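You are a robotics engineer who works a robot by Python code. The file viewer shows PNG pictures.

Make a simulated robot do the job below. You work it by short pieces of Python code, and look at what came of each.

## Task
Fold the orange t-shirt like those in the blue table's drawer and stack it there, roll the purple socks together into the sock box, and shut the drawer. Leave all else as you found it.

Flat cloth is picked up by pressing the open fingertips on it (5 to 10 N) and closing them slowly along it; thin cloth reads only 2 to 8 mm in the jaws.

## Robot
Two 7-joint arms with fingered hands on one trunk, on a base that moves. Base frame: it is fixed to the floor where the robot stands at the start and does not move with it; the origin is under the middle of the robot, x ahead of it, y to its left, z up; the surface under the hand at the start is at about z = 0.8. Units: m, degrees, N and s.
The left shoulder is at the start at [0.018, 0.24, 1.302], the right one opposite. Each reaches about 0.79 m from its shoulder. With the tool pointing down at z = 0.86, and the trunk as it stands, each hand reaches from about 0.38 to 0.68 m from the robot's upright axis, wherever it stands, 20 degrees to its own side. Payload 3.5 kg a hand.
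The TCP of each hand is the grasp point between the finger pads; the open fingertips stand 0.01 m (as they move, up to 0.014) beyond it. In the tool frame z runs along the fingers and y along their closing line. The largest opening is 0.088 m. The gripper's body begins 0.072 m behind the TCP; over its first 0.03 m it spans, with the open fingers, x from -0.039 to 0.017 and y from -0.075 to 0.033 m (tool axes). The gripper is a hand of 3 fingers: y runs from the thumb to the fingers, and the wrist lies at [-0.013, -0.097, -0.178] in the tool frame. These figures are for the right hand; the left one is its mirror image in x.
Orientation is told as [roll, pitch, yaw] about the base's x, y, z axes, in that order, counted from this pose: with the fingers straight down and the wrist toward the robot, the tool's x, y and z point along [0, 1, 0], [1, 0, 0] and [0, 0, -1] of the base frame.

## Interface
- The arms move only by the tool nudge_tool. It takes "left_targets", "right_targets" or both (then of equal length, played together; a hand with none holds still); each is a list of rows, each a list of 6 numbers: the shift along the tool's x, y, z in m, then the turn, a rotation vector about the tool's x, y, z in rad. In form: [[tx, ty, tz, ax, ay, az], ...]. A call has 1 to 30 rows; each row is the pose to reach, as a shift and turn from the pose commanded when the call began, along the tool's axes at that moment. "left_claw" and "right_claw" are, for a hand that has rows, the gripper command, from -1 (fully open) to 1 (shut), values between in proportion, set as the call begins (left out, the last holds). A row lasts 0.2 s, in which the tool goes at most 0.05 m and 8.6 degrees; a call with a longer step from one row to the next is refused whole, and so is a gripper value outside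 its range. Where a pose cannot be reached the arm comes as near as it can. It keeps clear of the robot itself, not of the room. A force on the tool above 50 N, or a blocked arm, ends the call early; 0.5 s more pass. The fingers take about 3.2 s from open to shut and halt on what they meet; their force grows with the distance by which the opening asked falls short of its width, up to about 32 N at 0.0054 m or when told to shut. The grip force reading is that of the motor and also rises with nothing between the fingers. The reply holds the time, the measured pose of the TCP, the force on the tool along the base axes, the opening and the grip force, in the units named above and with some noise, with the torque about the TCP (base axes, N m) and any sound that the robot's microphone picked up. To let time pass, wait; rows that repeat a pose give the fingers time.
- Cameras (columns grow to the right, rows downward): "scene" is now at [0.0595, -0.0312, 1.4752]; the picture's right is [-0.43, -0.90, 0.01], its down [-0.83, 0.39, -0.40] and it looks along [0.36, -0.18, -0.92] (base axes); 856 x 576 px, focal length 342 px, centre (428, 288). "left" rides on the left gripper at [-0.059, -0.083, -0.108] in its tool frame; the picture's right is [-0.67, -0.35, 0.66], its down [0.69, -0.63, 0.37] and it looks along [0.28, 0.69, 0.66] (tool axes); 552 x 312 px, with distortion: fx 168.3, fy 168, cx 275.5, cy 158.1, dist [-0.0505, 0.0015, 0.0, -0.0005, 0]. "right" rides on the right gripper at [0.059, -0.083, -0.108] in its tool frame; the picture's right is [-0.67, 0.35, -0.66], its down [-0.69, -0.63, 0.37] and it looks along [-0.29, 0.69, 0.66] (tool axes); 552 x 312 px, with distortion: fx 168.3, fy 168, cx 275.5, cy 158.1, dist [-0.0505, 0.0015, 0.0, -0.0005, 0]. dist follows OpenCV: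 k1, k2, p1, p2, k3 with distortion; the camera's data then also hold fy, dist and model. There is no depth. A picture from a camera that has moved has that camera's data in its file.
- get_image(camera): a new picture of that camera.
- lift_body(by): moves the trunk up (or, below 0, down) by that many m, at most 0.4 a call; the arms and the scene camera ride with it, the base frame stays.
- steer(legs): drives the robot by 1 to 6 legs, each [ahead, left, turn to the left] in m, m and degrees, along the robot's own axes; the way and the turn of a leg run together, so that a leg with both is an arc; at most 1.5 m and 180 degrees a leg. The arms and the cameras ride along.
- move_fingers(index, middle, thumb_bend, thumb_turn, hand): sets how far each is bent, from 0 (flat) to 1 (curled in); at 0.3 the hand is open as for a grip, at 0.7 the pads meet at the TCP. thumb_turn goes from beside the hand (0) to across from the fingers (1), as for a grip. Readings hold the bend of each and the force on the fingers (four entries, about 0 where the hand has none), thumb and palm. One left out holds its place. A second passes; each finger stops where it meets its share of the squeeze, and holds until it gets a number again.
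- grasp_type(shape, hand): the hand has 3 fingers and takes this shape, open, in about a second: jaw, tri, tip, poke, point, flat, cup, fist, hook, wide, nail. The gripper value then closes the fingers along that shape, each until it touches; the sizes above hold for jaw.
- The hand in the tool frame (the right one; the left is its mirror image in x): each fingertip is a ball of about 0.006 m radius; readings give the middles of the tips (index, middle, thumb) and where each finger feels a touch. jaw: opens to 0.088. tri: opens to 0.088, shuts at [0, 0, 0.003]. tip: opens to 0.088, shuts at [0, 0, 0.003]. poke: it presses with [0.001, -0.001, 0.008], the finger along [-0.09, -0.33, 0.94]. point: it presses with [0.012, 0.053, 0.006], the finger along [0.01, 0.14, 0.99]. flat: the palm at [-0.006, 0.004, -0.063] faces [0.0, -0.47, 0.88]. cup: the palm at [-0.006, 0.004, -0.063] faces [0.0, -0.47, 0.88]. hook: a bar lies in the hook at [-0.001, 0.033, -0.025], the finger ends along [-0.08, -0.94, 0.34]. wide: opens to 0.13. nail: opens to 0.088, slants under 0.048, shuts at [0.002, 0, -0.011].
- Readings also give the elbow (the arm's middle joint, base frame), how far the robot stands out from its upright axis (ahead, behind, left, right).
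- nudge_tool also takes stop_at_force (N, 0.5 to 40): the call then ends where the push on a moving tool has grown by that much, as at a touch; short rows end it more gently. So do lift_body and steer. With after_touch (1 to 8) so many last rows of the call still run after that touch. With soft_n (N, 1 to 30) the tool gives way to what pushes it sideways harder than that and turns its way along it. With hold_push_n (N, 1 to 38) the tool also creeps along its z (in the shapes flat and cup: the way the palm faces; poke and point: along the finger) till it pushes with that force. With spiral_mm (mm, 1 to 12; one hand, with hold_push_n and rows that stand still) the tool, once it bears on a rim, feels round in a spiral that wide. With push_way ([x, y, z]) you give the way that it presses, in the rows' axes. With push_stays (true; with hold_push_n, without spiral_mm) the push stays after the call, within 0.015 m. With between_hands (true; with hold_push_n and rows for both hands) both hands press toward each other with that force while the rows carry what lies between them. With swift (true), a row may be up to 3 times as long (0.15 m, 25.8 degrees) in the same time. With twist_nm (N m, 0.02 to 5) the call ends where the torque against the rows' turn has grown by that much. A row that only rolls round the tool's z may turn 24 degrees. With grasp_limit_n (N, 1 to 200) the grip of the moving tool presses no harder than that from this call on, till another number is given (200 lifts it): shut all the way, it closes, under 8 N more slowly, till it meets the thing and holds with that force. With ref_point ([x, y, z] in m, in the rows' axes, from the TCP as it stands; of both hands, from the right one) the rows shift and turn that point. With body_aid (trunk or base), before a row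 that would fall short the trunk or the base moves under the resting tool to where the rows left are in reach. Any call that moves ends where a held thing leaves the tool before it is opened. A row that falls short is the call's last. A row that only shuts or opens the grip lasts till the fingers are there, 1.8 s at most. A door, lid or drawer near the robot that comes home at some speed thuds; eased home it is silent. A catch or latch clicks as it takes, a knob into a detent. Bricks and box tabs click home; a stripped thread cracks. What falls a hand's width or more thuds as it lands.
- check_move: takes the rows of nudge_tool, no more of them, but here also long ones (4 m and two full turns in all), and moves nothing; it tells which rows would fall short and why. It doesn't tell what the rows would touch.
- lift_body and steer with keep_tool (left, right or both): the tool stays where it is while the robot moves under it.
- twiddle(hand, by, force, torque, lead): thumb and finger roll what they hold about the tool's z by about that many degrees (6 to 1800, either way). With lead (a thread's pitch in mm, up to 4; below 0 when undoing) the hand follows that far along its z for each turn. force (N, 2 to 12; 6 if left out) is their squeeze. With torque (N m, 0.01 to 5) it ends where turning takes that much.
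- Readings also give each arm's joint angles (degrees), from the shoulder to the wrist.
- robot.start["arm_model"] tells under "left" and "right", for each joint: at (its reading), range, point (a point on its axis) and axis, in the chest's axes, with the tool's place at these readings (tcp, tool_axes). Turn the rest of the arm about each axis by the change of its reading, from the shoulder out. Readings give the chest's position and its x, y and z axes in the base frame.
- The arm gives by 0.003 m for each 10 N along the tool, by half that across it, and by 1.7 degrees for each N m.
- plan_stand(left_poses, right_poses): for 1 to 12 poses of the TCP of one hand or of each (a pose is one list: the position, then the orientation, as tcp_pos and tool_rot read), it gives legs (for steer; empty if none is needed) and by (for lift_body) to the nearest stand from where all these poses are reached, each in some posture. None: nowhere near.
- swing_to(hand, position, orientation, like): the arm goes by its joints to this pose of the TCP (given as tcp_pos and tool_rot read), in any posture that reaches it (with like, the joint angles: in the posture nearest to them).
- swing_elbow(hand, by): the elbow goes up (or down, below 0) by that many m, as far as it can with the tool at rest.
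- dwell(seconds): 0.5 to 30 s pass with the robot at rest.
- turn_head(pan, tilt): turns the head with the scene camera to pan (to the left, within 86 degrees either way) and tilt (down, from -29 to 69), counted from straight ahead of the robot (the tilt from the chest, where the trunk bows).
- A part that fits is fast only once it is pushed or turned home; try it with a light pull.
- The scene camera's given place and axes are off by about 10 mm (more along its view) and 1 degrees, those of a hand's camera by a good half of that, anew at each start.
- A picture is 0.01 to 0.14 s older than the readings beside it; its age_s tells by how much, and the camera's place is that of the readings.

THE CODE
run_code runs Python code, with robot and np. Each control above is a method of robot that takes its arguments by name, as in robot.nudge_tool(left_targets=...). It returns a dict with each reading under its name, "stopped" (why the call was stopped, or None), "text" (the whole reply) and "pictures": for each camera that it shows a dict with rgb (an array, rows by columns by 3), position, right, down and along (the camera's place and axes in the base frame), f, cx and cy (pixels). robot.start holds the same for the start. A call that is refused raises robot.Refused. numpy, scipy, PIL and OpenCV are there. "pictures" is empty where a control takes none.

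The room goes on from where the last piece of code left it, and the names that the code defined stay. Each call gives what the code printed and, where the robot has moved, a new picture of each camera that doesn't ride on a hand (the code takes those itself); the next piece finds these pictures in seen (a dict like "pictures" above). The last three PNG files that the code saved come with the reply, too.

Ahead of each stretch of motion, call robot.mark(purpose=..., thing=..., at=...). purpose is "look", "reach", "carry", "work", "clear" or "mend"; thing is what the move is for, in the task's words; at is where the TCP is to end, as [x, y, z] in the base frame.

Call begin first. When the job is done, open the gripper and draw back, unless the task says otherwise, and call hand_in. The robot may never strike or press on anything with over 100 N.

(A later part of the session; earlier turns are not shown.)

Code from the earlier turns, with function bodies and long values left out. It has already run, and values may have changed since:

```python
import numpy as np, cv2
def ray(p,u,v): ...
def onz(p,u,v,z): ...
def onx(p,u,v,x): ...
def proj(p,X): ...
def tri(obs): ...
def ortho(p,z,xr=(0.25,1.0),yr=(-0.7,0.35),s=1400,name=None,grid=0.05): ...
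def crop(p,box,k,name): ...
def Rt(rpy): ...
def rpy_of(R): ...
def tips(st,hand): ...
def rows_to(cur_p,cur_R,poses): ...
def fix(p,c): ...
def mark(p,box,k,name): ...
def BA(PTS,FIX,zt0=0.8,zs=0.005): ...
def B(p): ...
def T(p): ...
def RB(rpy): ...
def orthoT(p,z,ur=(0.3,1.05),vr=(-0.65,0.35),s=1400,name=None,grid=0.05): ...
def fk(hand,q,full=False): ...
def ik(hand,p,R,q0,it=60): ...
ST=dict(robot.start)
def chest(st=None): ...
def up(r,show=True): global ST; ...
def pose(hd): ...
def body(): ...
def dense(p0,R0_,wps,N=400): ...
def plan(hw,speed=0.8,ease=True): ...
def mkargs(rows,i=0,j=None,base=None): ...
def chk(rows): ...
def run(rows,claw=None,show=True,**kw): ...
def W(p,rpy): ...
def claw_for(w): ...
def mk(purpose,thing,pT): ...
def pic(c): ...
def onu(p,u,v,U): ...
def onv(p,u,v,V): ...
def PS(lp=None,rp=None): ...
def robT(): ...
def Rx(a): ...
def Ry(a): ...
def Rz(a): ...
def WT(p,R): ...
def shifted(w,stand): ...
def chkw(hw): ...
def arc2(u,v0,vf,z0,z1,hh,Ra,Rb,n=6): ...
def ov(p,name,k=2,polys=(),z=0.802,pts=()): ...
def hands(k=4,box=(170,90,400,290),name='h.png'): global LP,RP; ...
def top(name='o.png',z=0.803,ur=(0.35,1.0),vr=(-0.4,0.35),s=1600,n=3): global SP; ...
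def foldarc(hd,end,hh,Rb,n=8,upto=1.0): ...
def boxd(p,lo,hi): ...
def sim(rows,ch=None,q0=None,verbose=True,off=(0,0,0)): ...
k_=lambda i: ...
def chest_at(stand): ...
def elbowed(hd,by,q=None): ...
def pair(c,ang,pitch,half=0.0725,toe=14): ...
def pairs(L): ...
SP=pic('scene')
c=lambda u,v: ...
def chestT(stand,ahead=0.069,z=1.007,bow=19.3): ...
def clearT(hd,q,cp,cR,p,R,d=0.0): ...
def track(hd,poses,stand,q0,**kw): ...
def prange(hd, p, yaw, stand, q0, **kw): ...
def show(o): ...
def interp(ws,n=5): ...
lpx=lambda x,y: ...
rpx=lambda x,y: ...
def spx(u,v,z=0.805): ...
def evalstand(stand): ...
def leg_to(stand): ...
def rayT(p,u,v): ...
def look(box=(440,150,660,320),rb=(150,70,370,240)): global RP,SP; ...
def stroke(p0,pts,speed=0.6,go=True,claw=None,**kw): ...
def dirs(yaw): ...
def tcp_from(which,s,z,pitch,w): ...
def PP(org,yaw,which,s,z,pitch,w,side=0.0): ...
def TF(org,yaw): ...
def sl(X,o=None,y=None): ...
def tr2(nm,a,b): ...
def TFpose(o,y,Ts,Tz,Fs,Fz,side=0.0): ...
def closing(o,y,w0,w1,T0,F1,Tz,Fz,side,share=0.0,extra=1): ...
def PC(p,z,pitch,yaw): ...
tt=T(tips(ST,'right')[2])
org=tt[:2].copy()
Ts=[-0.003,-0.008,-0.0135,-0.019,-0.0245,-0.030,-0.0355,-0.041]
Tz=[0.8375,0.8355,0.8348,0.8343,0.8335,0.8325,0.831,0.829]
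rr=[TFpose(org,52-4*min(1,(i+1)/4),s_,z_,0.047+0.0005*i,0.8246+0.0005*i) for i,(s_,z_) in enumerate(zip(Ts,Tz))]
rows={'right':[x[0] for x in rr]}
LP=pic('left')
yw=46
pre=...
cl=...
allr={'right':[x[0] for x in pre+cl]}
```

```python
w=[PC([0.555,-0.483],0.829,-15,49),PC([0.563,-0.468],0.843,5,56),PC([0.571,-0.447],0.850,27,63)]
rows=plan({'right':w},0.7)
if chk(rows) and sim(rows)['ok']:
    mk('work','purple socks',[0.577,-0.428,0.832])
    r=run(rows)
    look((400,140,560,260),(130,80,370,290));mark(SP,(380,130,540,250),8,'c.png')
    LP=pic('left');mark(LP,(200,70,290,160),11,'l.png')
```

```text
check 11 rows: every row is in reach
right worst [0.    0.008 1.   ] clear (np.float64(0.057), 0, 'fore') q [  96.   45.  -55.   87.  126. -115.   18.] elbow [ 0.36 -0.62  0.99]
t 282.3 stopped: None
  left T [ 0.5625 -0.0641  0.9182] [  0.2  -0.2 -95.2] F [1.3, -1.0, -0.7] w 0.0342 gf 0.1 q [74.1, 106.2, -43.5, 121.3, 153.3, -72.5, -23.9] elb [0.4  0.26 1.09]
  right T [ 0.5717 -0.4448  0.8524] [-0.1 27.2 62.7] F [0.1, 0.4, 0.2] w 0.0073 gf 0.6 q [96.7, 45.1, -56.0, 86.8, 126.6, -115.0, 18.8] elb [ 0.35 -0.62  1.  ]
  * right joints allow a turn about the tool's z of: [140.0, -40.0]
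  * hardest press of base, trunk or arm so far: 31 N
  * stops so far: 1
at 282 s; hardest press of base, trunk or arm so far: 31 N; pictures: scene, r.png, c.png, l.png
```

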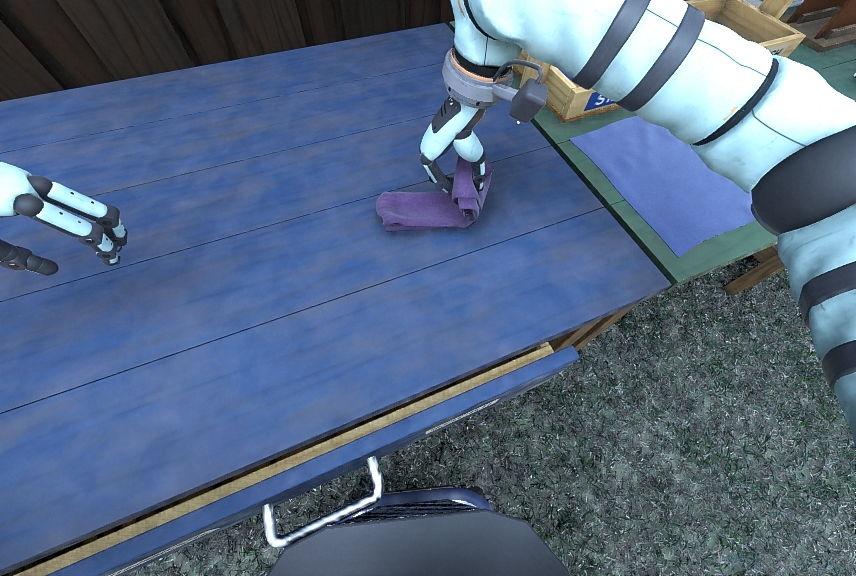

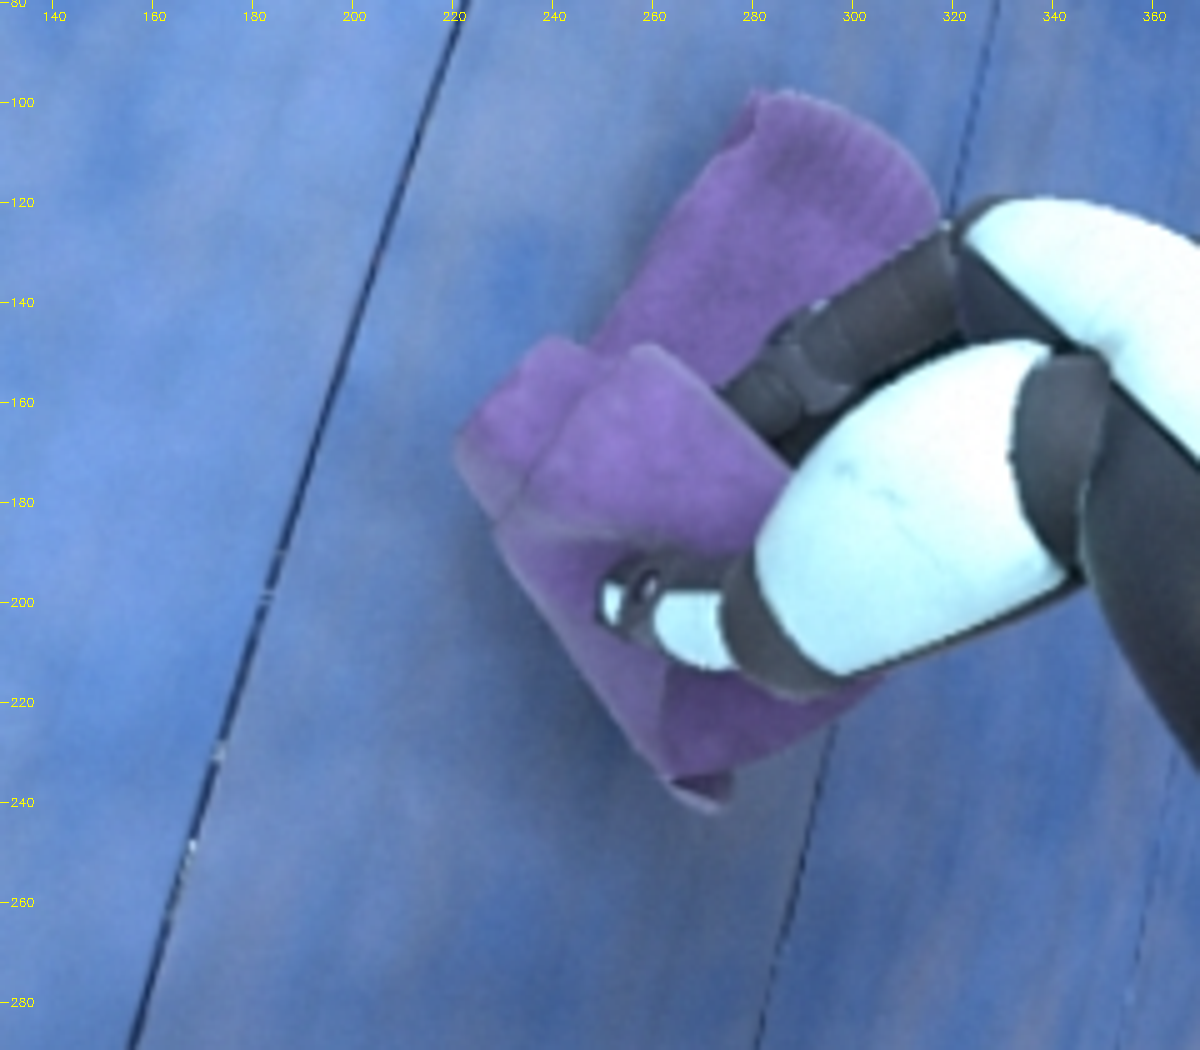

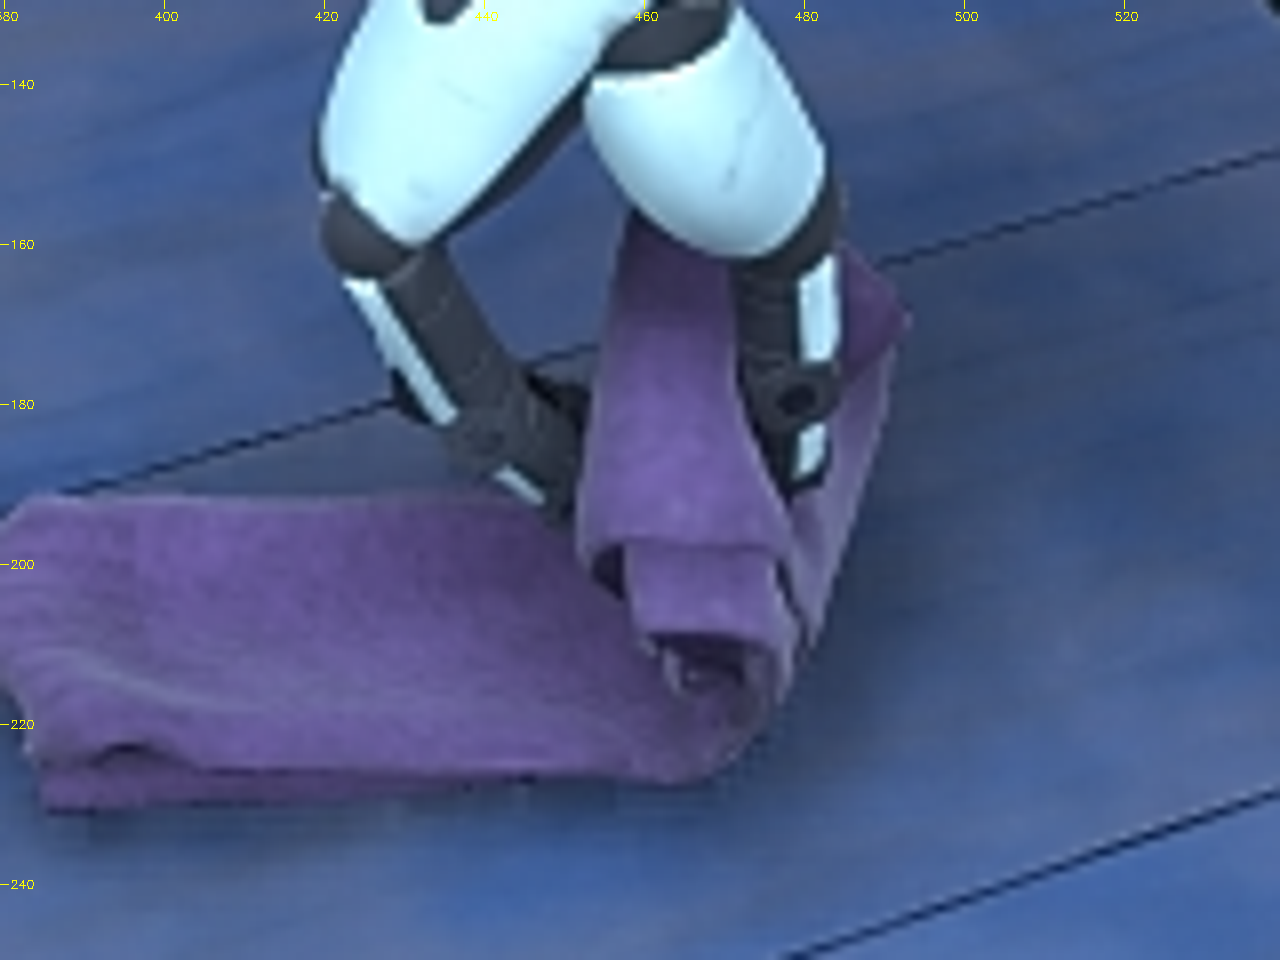

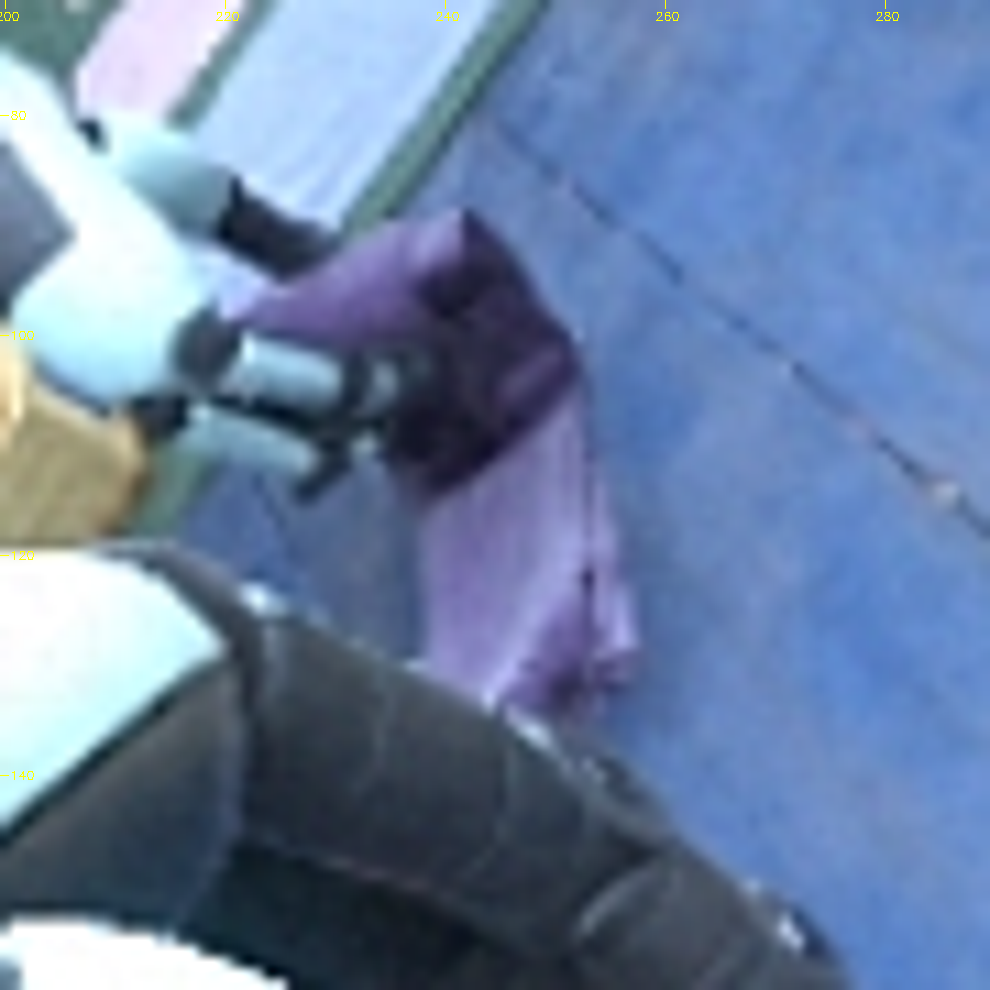

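```python
w=[PC([0.577,-0.430],0.844,42,68),PC([0.580,-0.421],0.831,56,72)]
rows=plan({'right':w},0.6)
if chk(rows) and sim(rows)['ok']:
    r=run(rows)
    look((400,140,560,260),(130,80,370,290));mark(SP,(360,130,520,250),8,'c.png')
    LP=pic('left');mark(LP,(200,70,290,160),11,'l.png')
    org=np.array([0.580,-0.421]);yw=72;TF(org,yw)
```

```text
check 7 rows: every row is in reach
right worst [0.    0.053 0.   ] clear (np.float64(0.133), 0, 'elbow') q [ 109.   28.  -76.   70.  134. -134.   24.] elbow [ 0.41 -0.52  1.02]
t 284.5 stopped: None
  left T [ 0.5624 -0.0641  0.9182] [  0.2  -0.2 -95.2] F [1.1, -1.0, -0.9] w 0.0342 gf 0.1 q [74.1, 106.2, -43.5, 121.3, 153.3, -72.6, -23.7] elb [0.4  0.26 1.09]
  right T [ 0.5812 -0.4186  0.8323] [ 0.1 56.  72.2] F [2.0, 0.2, 0.5] w 0.0084 gf 0.8 q [109.5, 27.3, -76.7, 69.7, 134.0, -133.2, 23.5] elb [ 0.4  -0.52  1.02]
  * right joints allow a turn about the tool's z of: [110.0, -30.0]
  * hardest press of base, trunk or arm so far: 31 N
  * stops so far: 1
thumb (s,z,side) [-0.007   0.841   0.0005] fingers [ 0.005   0.8238 -0.0026] touch [0.0, 0.0, 0.1, 0.1, 0.0, 0.1]
at 285 s; hardest press of base, trunk or arm so far: 31 N; pictures: scene, r.png, c.png, l.png
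```

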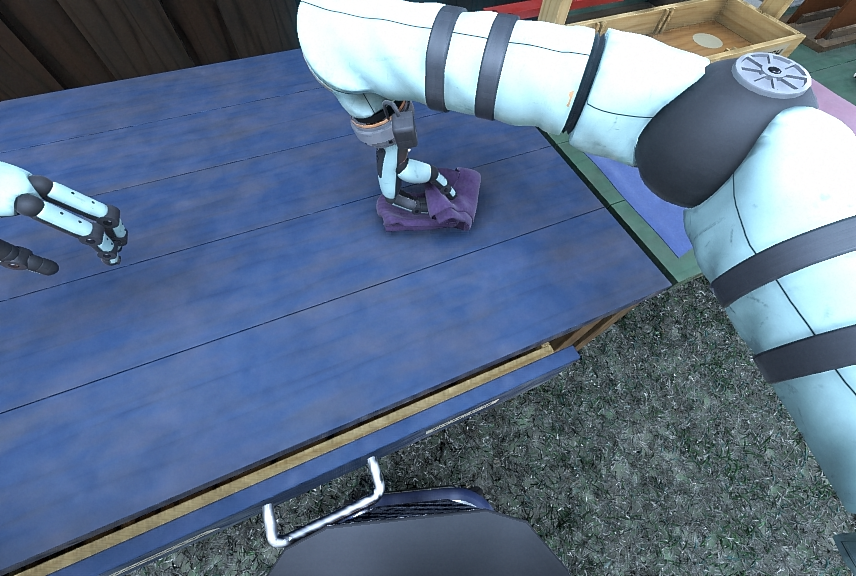

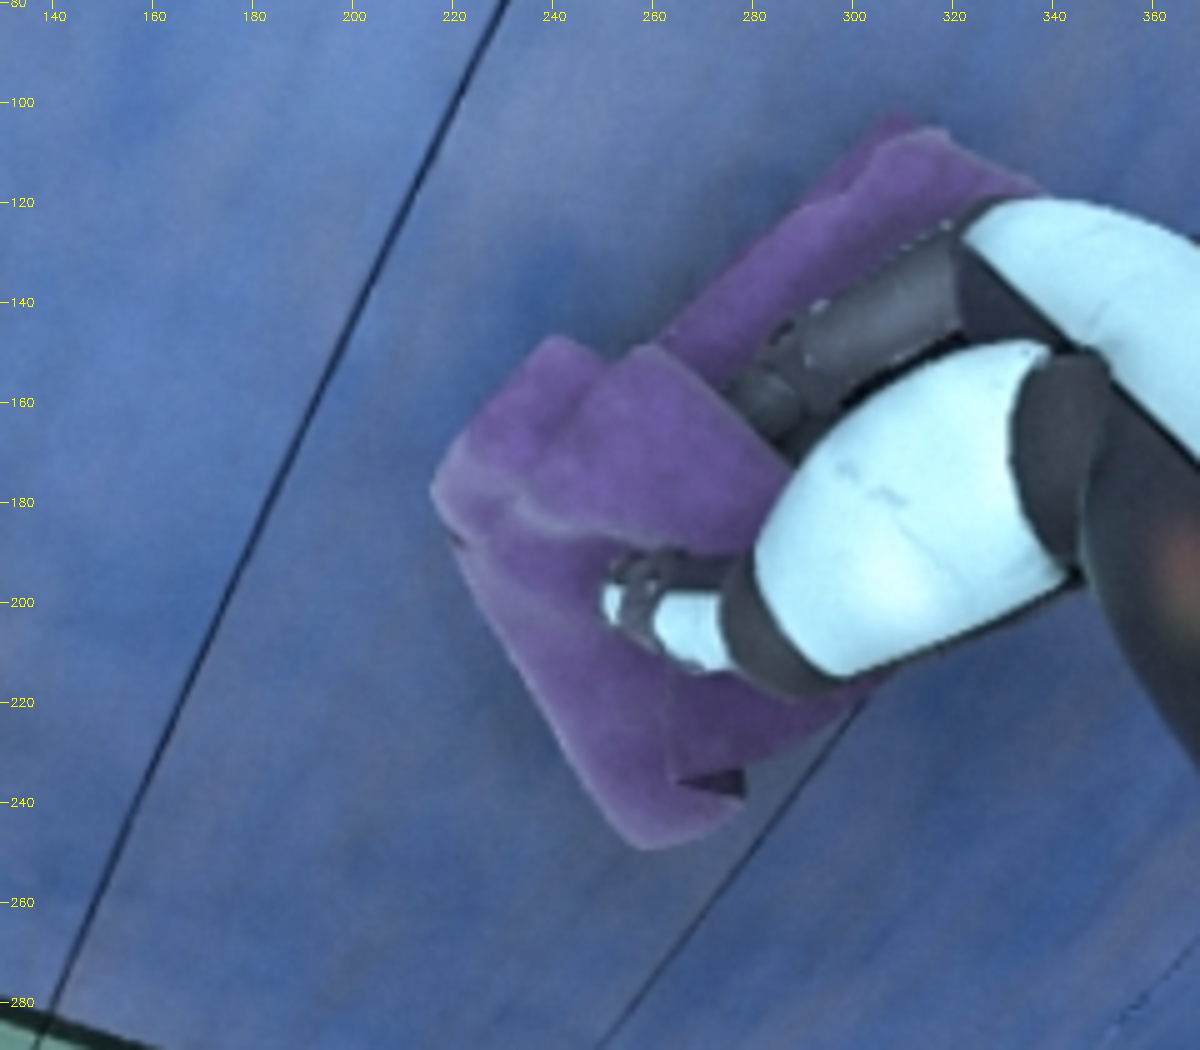

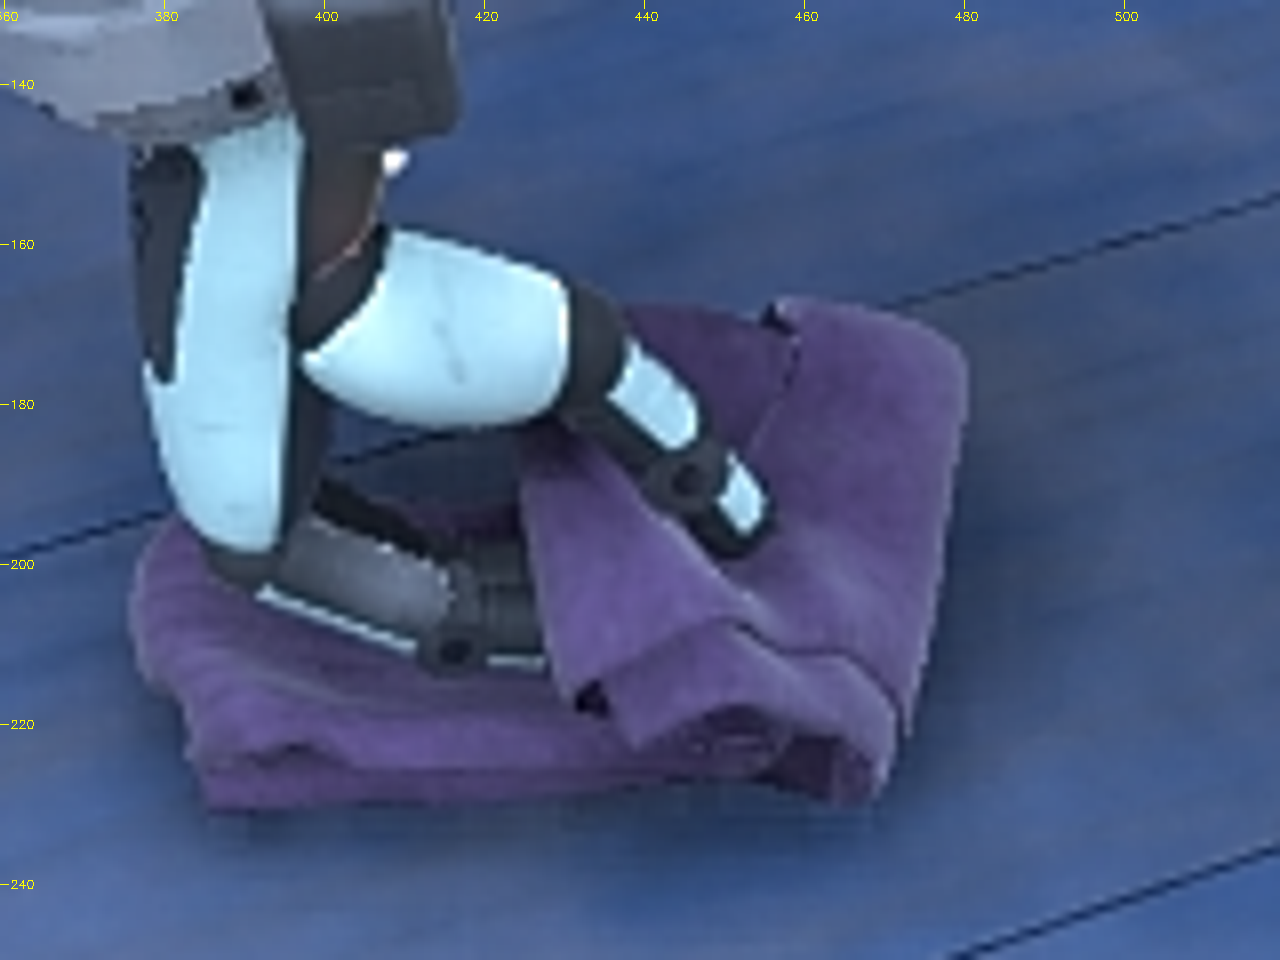

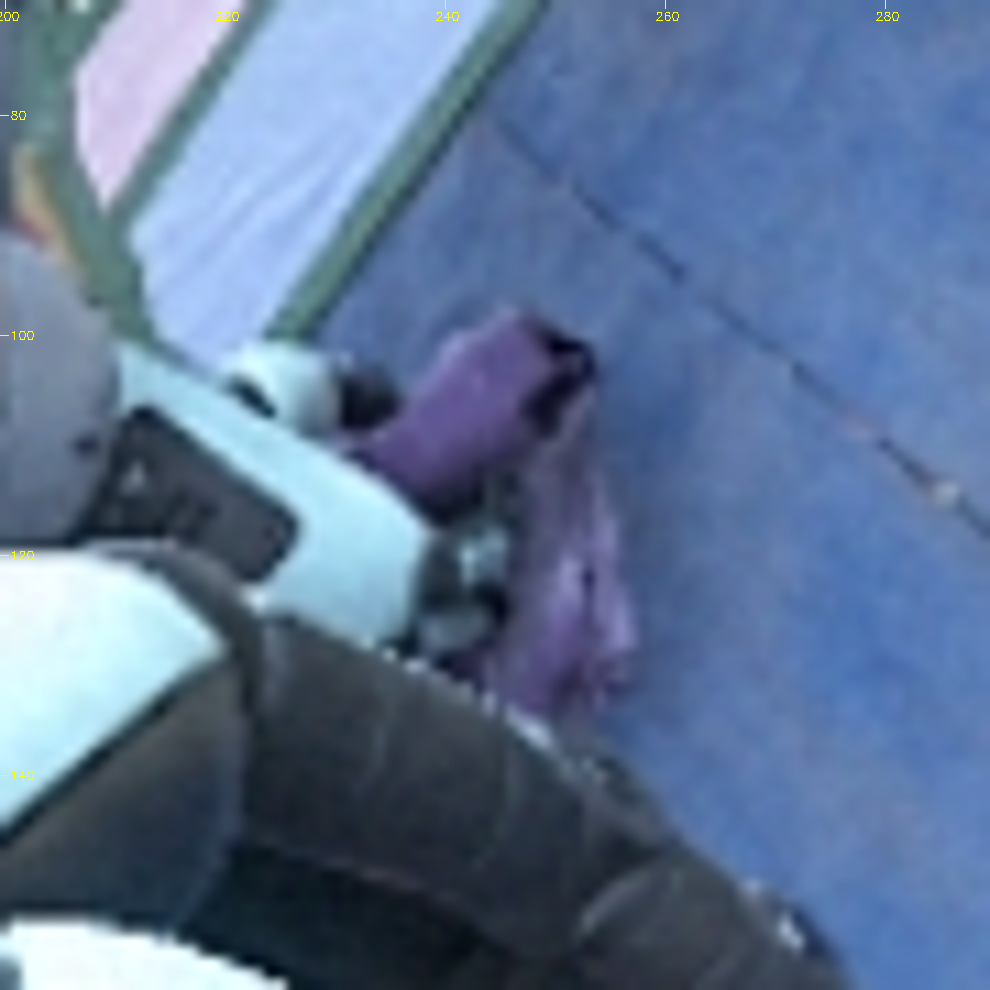

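```python
a1=[(-0.0085,0.839,0.007,0.8218),(-0.0105,0.836,0.008,0.8200),(-0.012,0.8325,0.0098,0.8188),(-0.0135,0.829,0.0112,0.8185),(-0.0145,0.8255,0.012,0.8185)]
a2=[(-0.0145,0.8245,0.012+0.0055*(i+1),0.8188+0.0006*(i+1)) for i in range(8)]
p1=[TFpose(org,yw,*a) for a in a1];p2=[TFpose(org,yw,*a) for a in a2]
print([(round(float(x[1]),4),round(float(x[2]),1)) for x in p1+p2])
allr={'right':[x[0] for x in p1+p2]}
if chk(allr) and sim(allr)['ok']:
    mk('work','purple socks',T(allr['right'][-1][0]))
    r=run({'right':[x[0] for x in p1]},claw={'right':claw_for(0.016)},grasp_limit_n=200);TF(org,yw)
    look();mark(SP,(360,130,520,250),8,'c0.png')
    if not r['stopped']:
        r=run({'right':[x[0] for x in p2]},claw={'right':claw_for(p2[-1][1])});TF(org,yw)
        look((400,140,560,260),(130,80,370,290));mark(SP,(360,130,520,250),8,'c.png')
```

```text
[(0.0112, 45.5), (0.0125, 38.5), (0.0137, 29.9), (0.0148, 20.9), (0.0154, 12.7), (0.0204, 7.3), (0.0258, 5.3), (0.0312, 3.9), (0.0366, 2.7), (0.0421, 1.8), (0.0475, 1.1), (0.053, 0.4), (0.0585, -0.1)]
check 13 rows: every row is in reach
right worst [0.    0.032 6.   ] clear (np.float64(0.055), 12, 'elbow') q [ 79.  42. -38.  90. 120. -97.  -6.] elbow [ 0.33 -0.63  0.91]
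Traceback (most recent call last):
  File "code125", line 8, in <module>
    r=run({'right':[x[0] for x in p1]},claw={'right':claw_for(0.016)},grasp_limit_n=200);TF(org,yw)
  File "code7", line 100, in run
    r=up(robot.nudge_tool(**A,**kw),show and i+m>=n)
         ~~~~~~~~~~~~~~~~^^^^^^^^^^
Refused: row 1 steps farther than a row can; nothing moved
at 285 s; hardest press of base, trunk or arm so far: 31 N; pictures: scene
```

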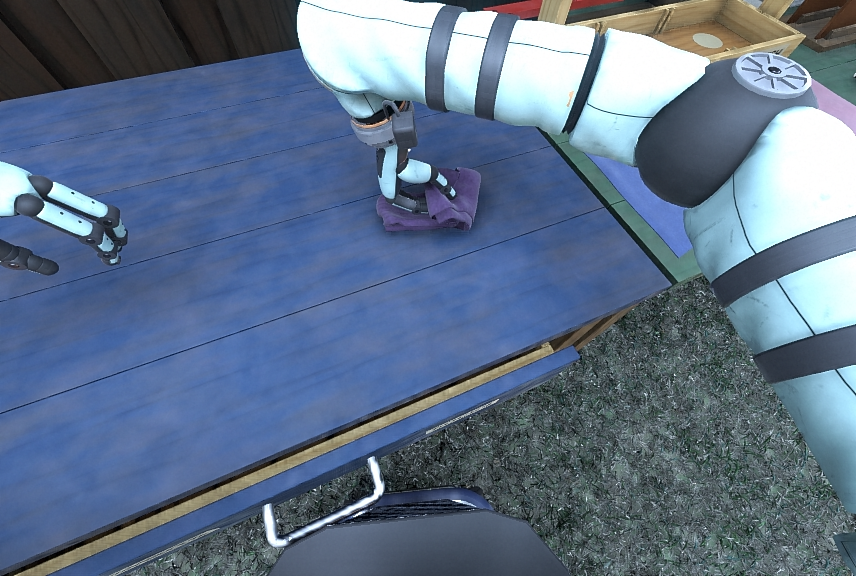

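```python
n1=6
p1=[PP(org,yw,'T',-0.007+(-0.0075)*(i+1)/n1,0.841-0.0157*(i+1)/n1,56-44*(i+1)/n1,min(0.017,0.0084+0.004*(i+1))) for i in range(n1)]
a2=[(-0.0145,0.8245,0.0135+0.0055*(i+1),0.8188+0.0006*(i+1)) for i in range(8)]
p2=[TFpose(org,yw,*a) for a in a2]
allr={'right':p1+[x[0] for x in p2]}
if chk(allr) and sim(allr)['ok']:
    mk('work','purple socks',T(allr['right'][-1][0]))
    r=run({'right':p1},claw={'right':claw_for(0.017)},grasp_limit_n=200);TF(org,yw)
    look();mark(SP,(360,130,520,250),8,'c0.png')
    if not r['stopped']:
        r=run({'right':[x[0] for x in p2]},claw={'right':claw_for(p2[-1][1])});TF(org,yw)
        look((400,140,560,260),(130,80,370,290));mark(SP,(360,130,520,250),8,'c.png')
```

```text
check 14 rows: every row is in reach
right worst [0.    0.028 7.   ] clear (np.float64(0.055), 13, 'elbow') q [ 79.  42. -38.  89. 120. -97.  -6.] elbow [ 0.33 -0.63  0.91]
t 286.1 stopped: None
  left T [ 0.5623 -0.0644  0.9183] [  0.2  -0.2 -95.2] F [1.4, -1.9, -1.3] w 0.0342 gf 0.1 q [74.0, 106.2, -43.5, 121.3, 153.3, -72.4, -24.0] elb [0.4  0.26 1.09]
  right T [ 0.5804 -0.4212  0.8245] [-0.2 11.8 71.9] F [1.8, 0.3, 1.7] w 0.0155 gf 0.0 q [84.5, 42.6, -43.9, 88.6, 120.6, -105.5, 1.6] elb [ 0.34 -0.63  0.94]
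  * right joints allow a turn about the tool's z of: [160.0, -50.0]
  * hardest press of base, trunk or arm so far: 31 N
  * stops so far: 1
thumb (s,z,side) [-0.0156  0.8242 -0.0009] fingers [ 0.014   0.8184 -0.0026] touch [0.1, 0.0, 0.1, 0.1, 0.0, 0.0]
t 288.2 stopped: None
  left T [ 0.5625 -0.0642  0.9183] [  0.2  -0.2 -95.2] F [1.5, -1.1, -0.9] w 0.0342 gf 0.0 q [74.1, 106.2, -43.5, 121.3, 153.4, -72.5, -23.9] elb [0.4  0.26 1.09]
  right T [ 0.5865 -0.4004  0.8272] [ 0.1  0.4 72.1] F [0.5, -2.5, 1.3] w 0.0636 gf 0.0 q [78.7, 40.4, -36.4, 89.3, 119.3, -99.3, -4.0] elb [ 0.33 -0.63  0.91]
  * right joints allow a turn about the tool's z of: [130.0, -60.0]
  * hardest press of base, trunk or arm so far: 31 N
  * stops so far: 1
thumb (s,z,side) [-0.0156  0.8238 -0.0007] fingers [ 0.0573  0.8231 -0.0017] touch [0.0, 0.0, 0.0, 0.1, 0.0, 0.0]
at 288 s; hardest press of base, trunk or arm so far: 31 N; pictures: scene, c0.png, r.png, c.png
```

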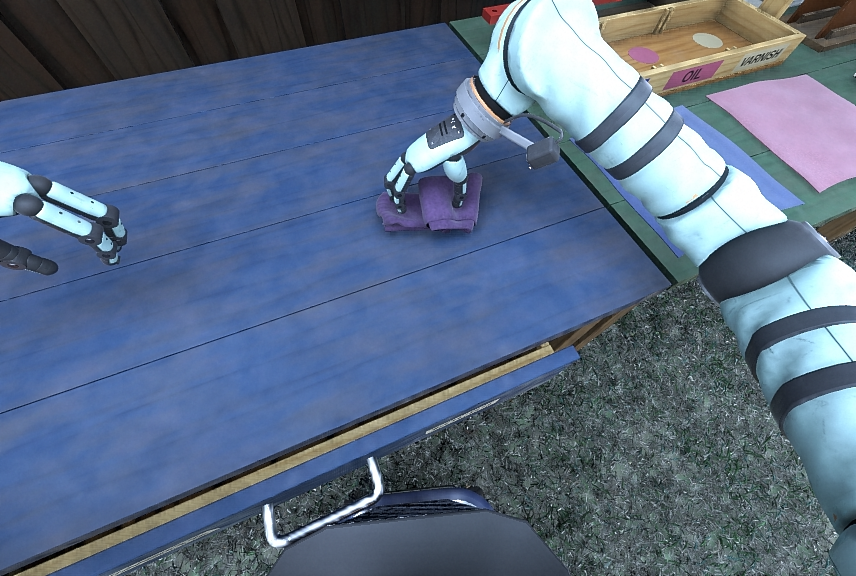

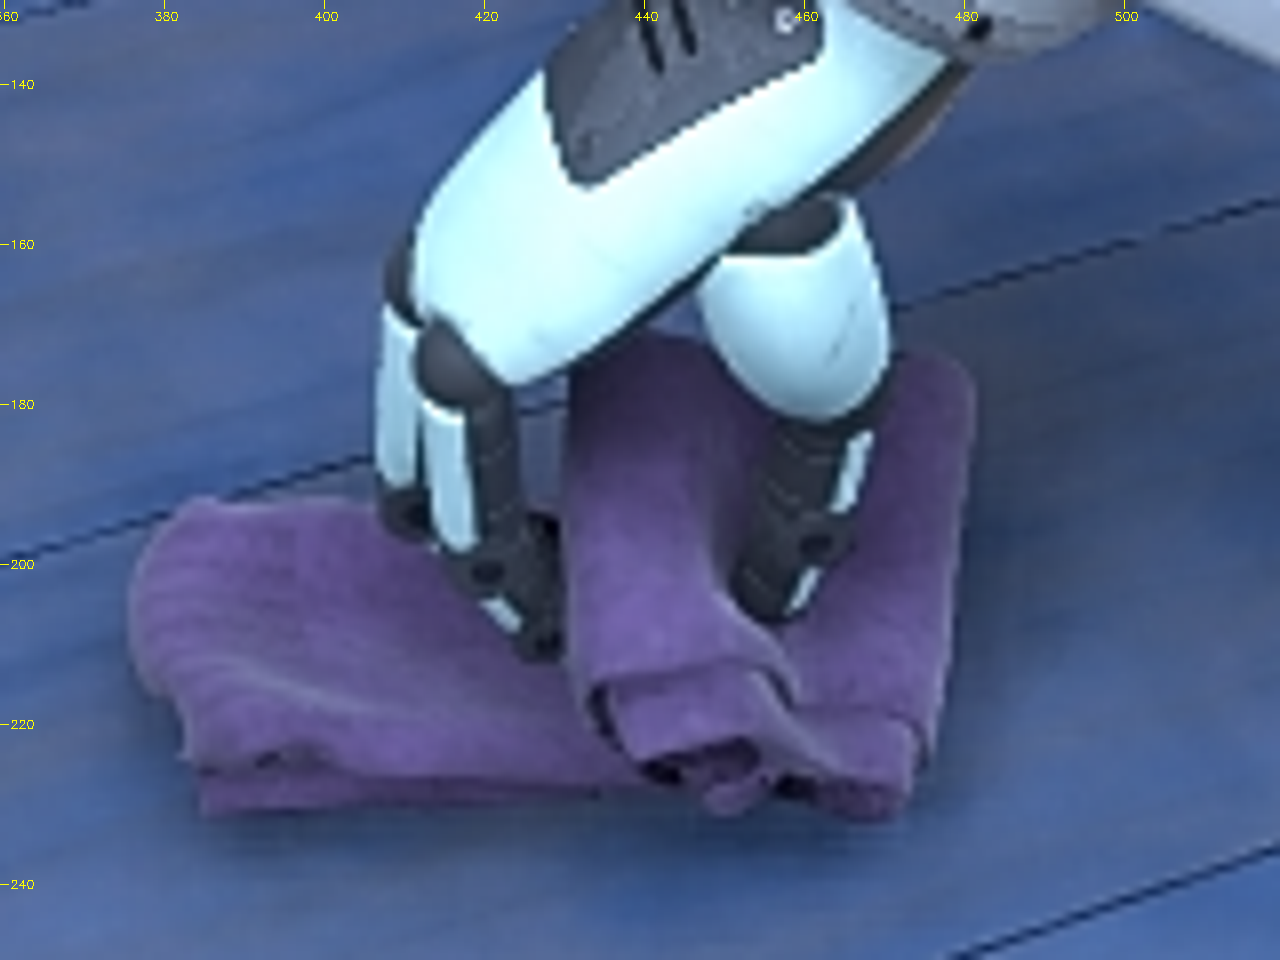

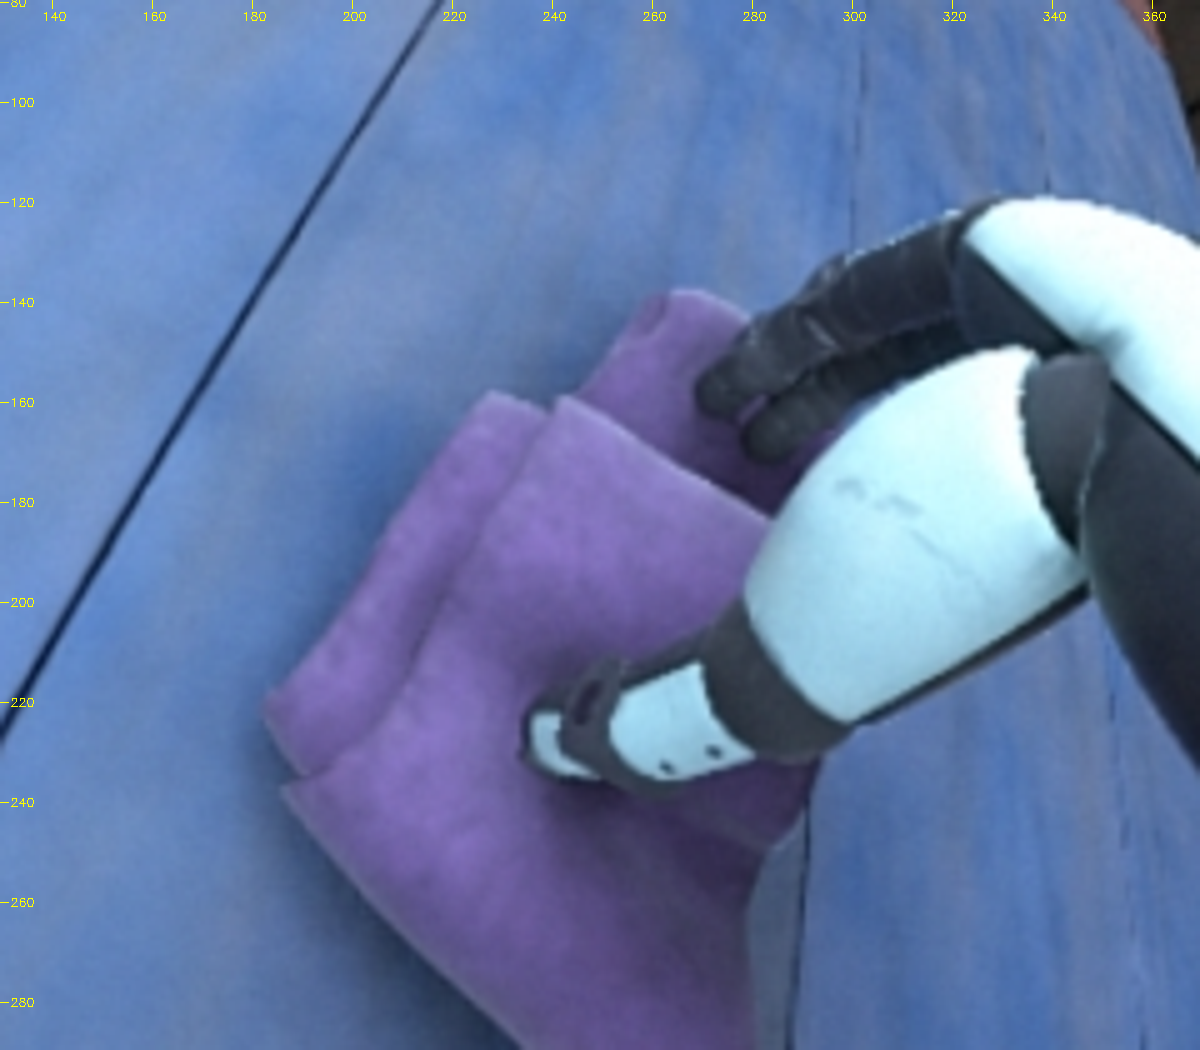

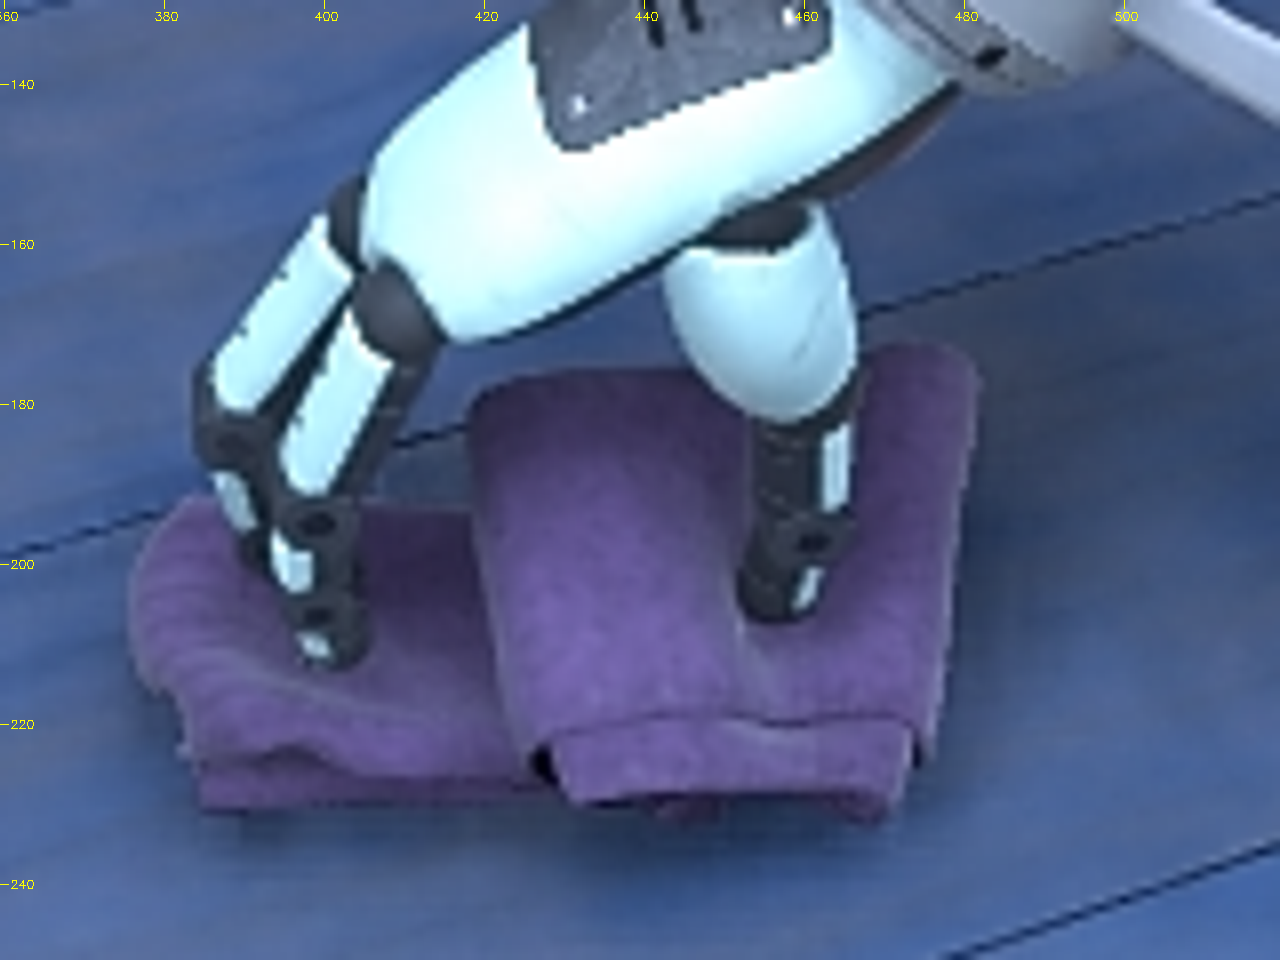

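```python
tr2('outer near rear',(475.5,224),(186,238));tr2('inner near rear',(470,231),(182,222));tr2('outer near front',(426,224),(241,159));tr2('inner near front',(431,229),(226,158))
print('far rear',sl(T(onz(SP,481.5,178,0.812))),'far front',sl(T(onz(SP,418.5,180,0.826))),'cuff mid',sl(T(onz(SP,376,204,0.815))),'cuff near',sl(T(onz(SP,384.5,230,0.803))),'cuff far',sl(T(onz(SP,384,192,0.815))))
mark(RP,(150,120,330,312),6,'r.png')
LP=pic('left');mark(LP,(200,70,290,160),11,'l.png')
orthoT(SP,0.822,(0.50,0.68),(-0.52,-0.28),4000,'o2.png',0.02)
```

```text
outer near rear [ 0.5428 -0.4509  0.8112] s,side,z [-0.0399  0.0261  0.8112] [0.0004, 0.0004]
inner near rear [ 0.538  -0.4413  0.8061] s,side,z [-0.0323  0.0336  0.8061] [0.0, 0.0]
outer near front [ 0.5581 -0.385   0.824 ] s,side,z [0.0275 0.0319 0.824 ] [0.0005, 0.0005]
inner near front [ 0.5479 -0.3886  0.8219] s,side,z [0.0208 0.0406 0.8219] [0.0011, 0.0011]
far rear [-0.0622 -0.0573  0.812 ] far front [ 0.0311 -0.0442  0.826 ] cuff mid [ 0.0914 -0.0141  0.815 ] cuff near [0.0819 0.0218 0.803 ] cuff far [ 0.08   -0.0355  0.815 ]
at 288 s; hardest press of base, trunk or arm so far: 31 N; pictures: r.png, l.png, o2.png
```

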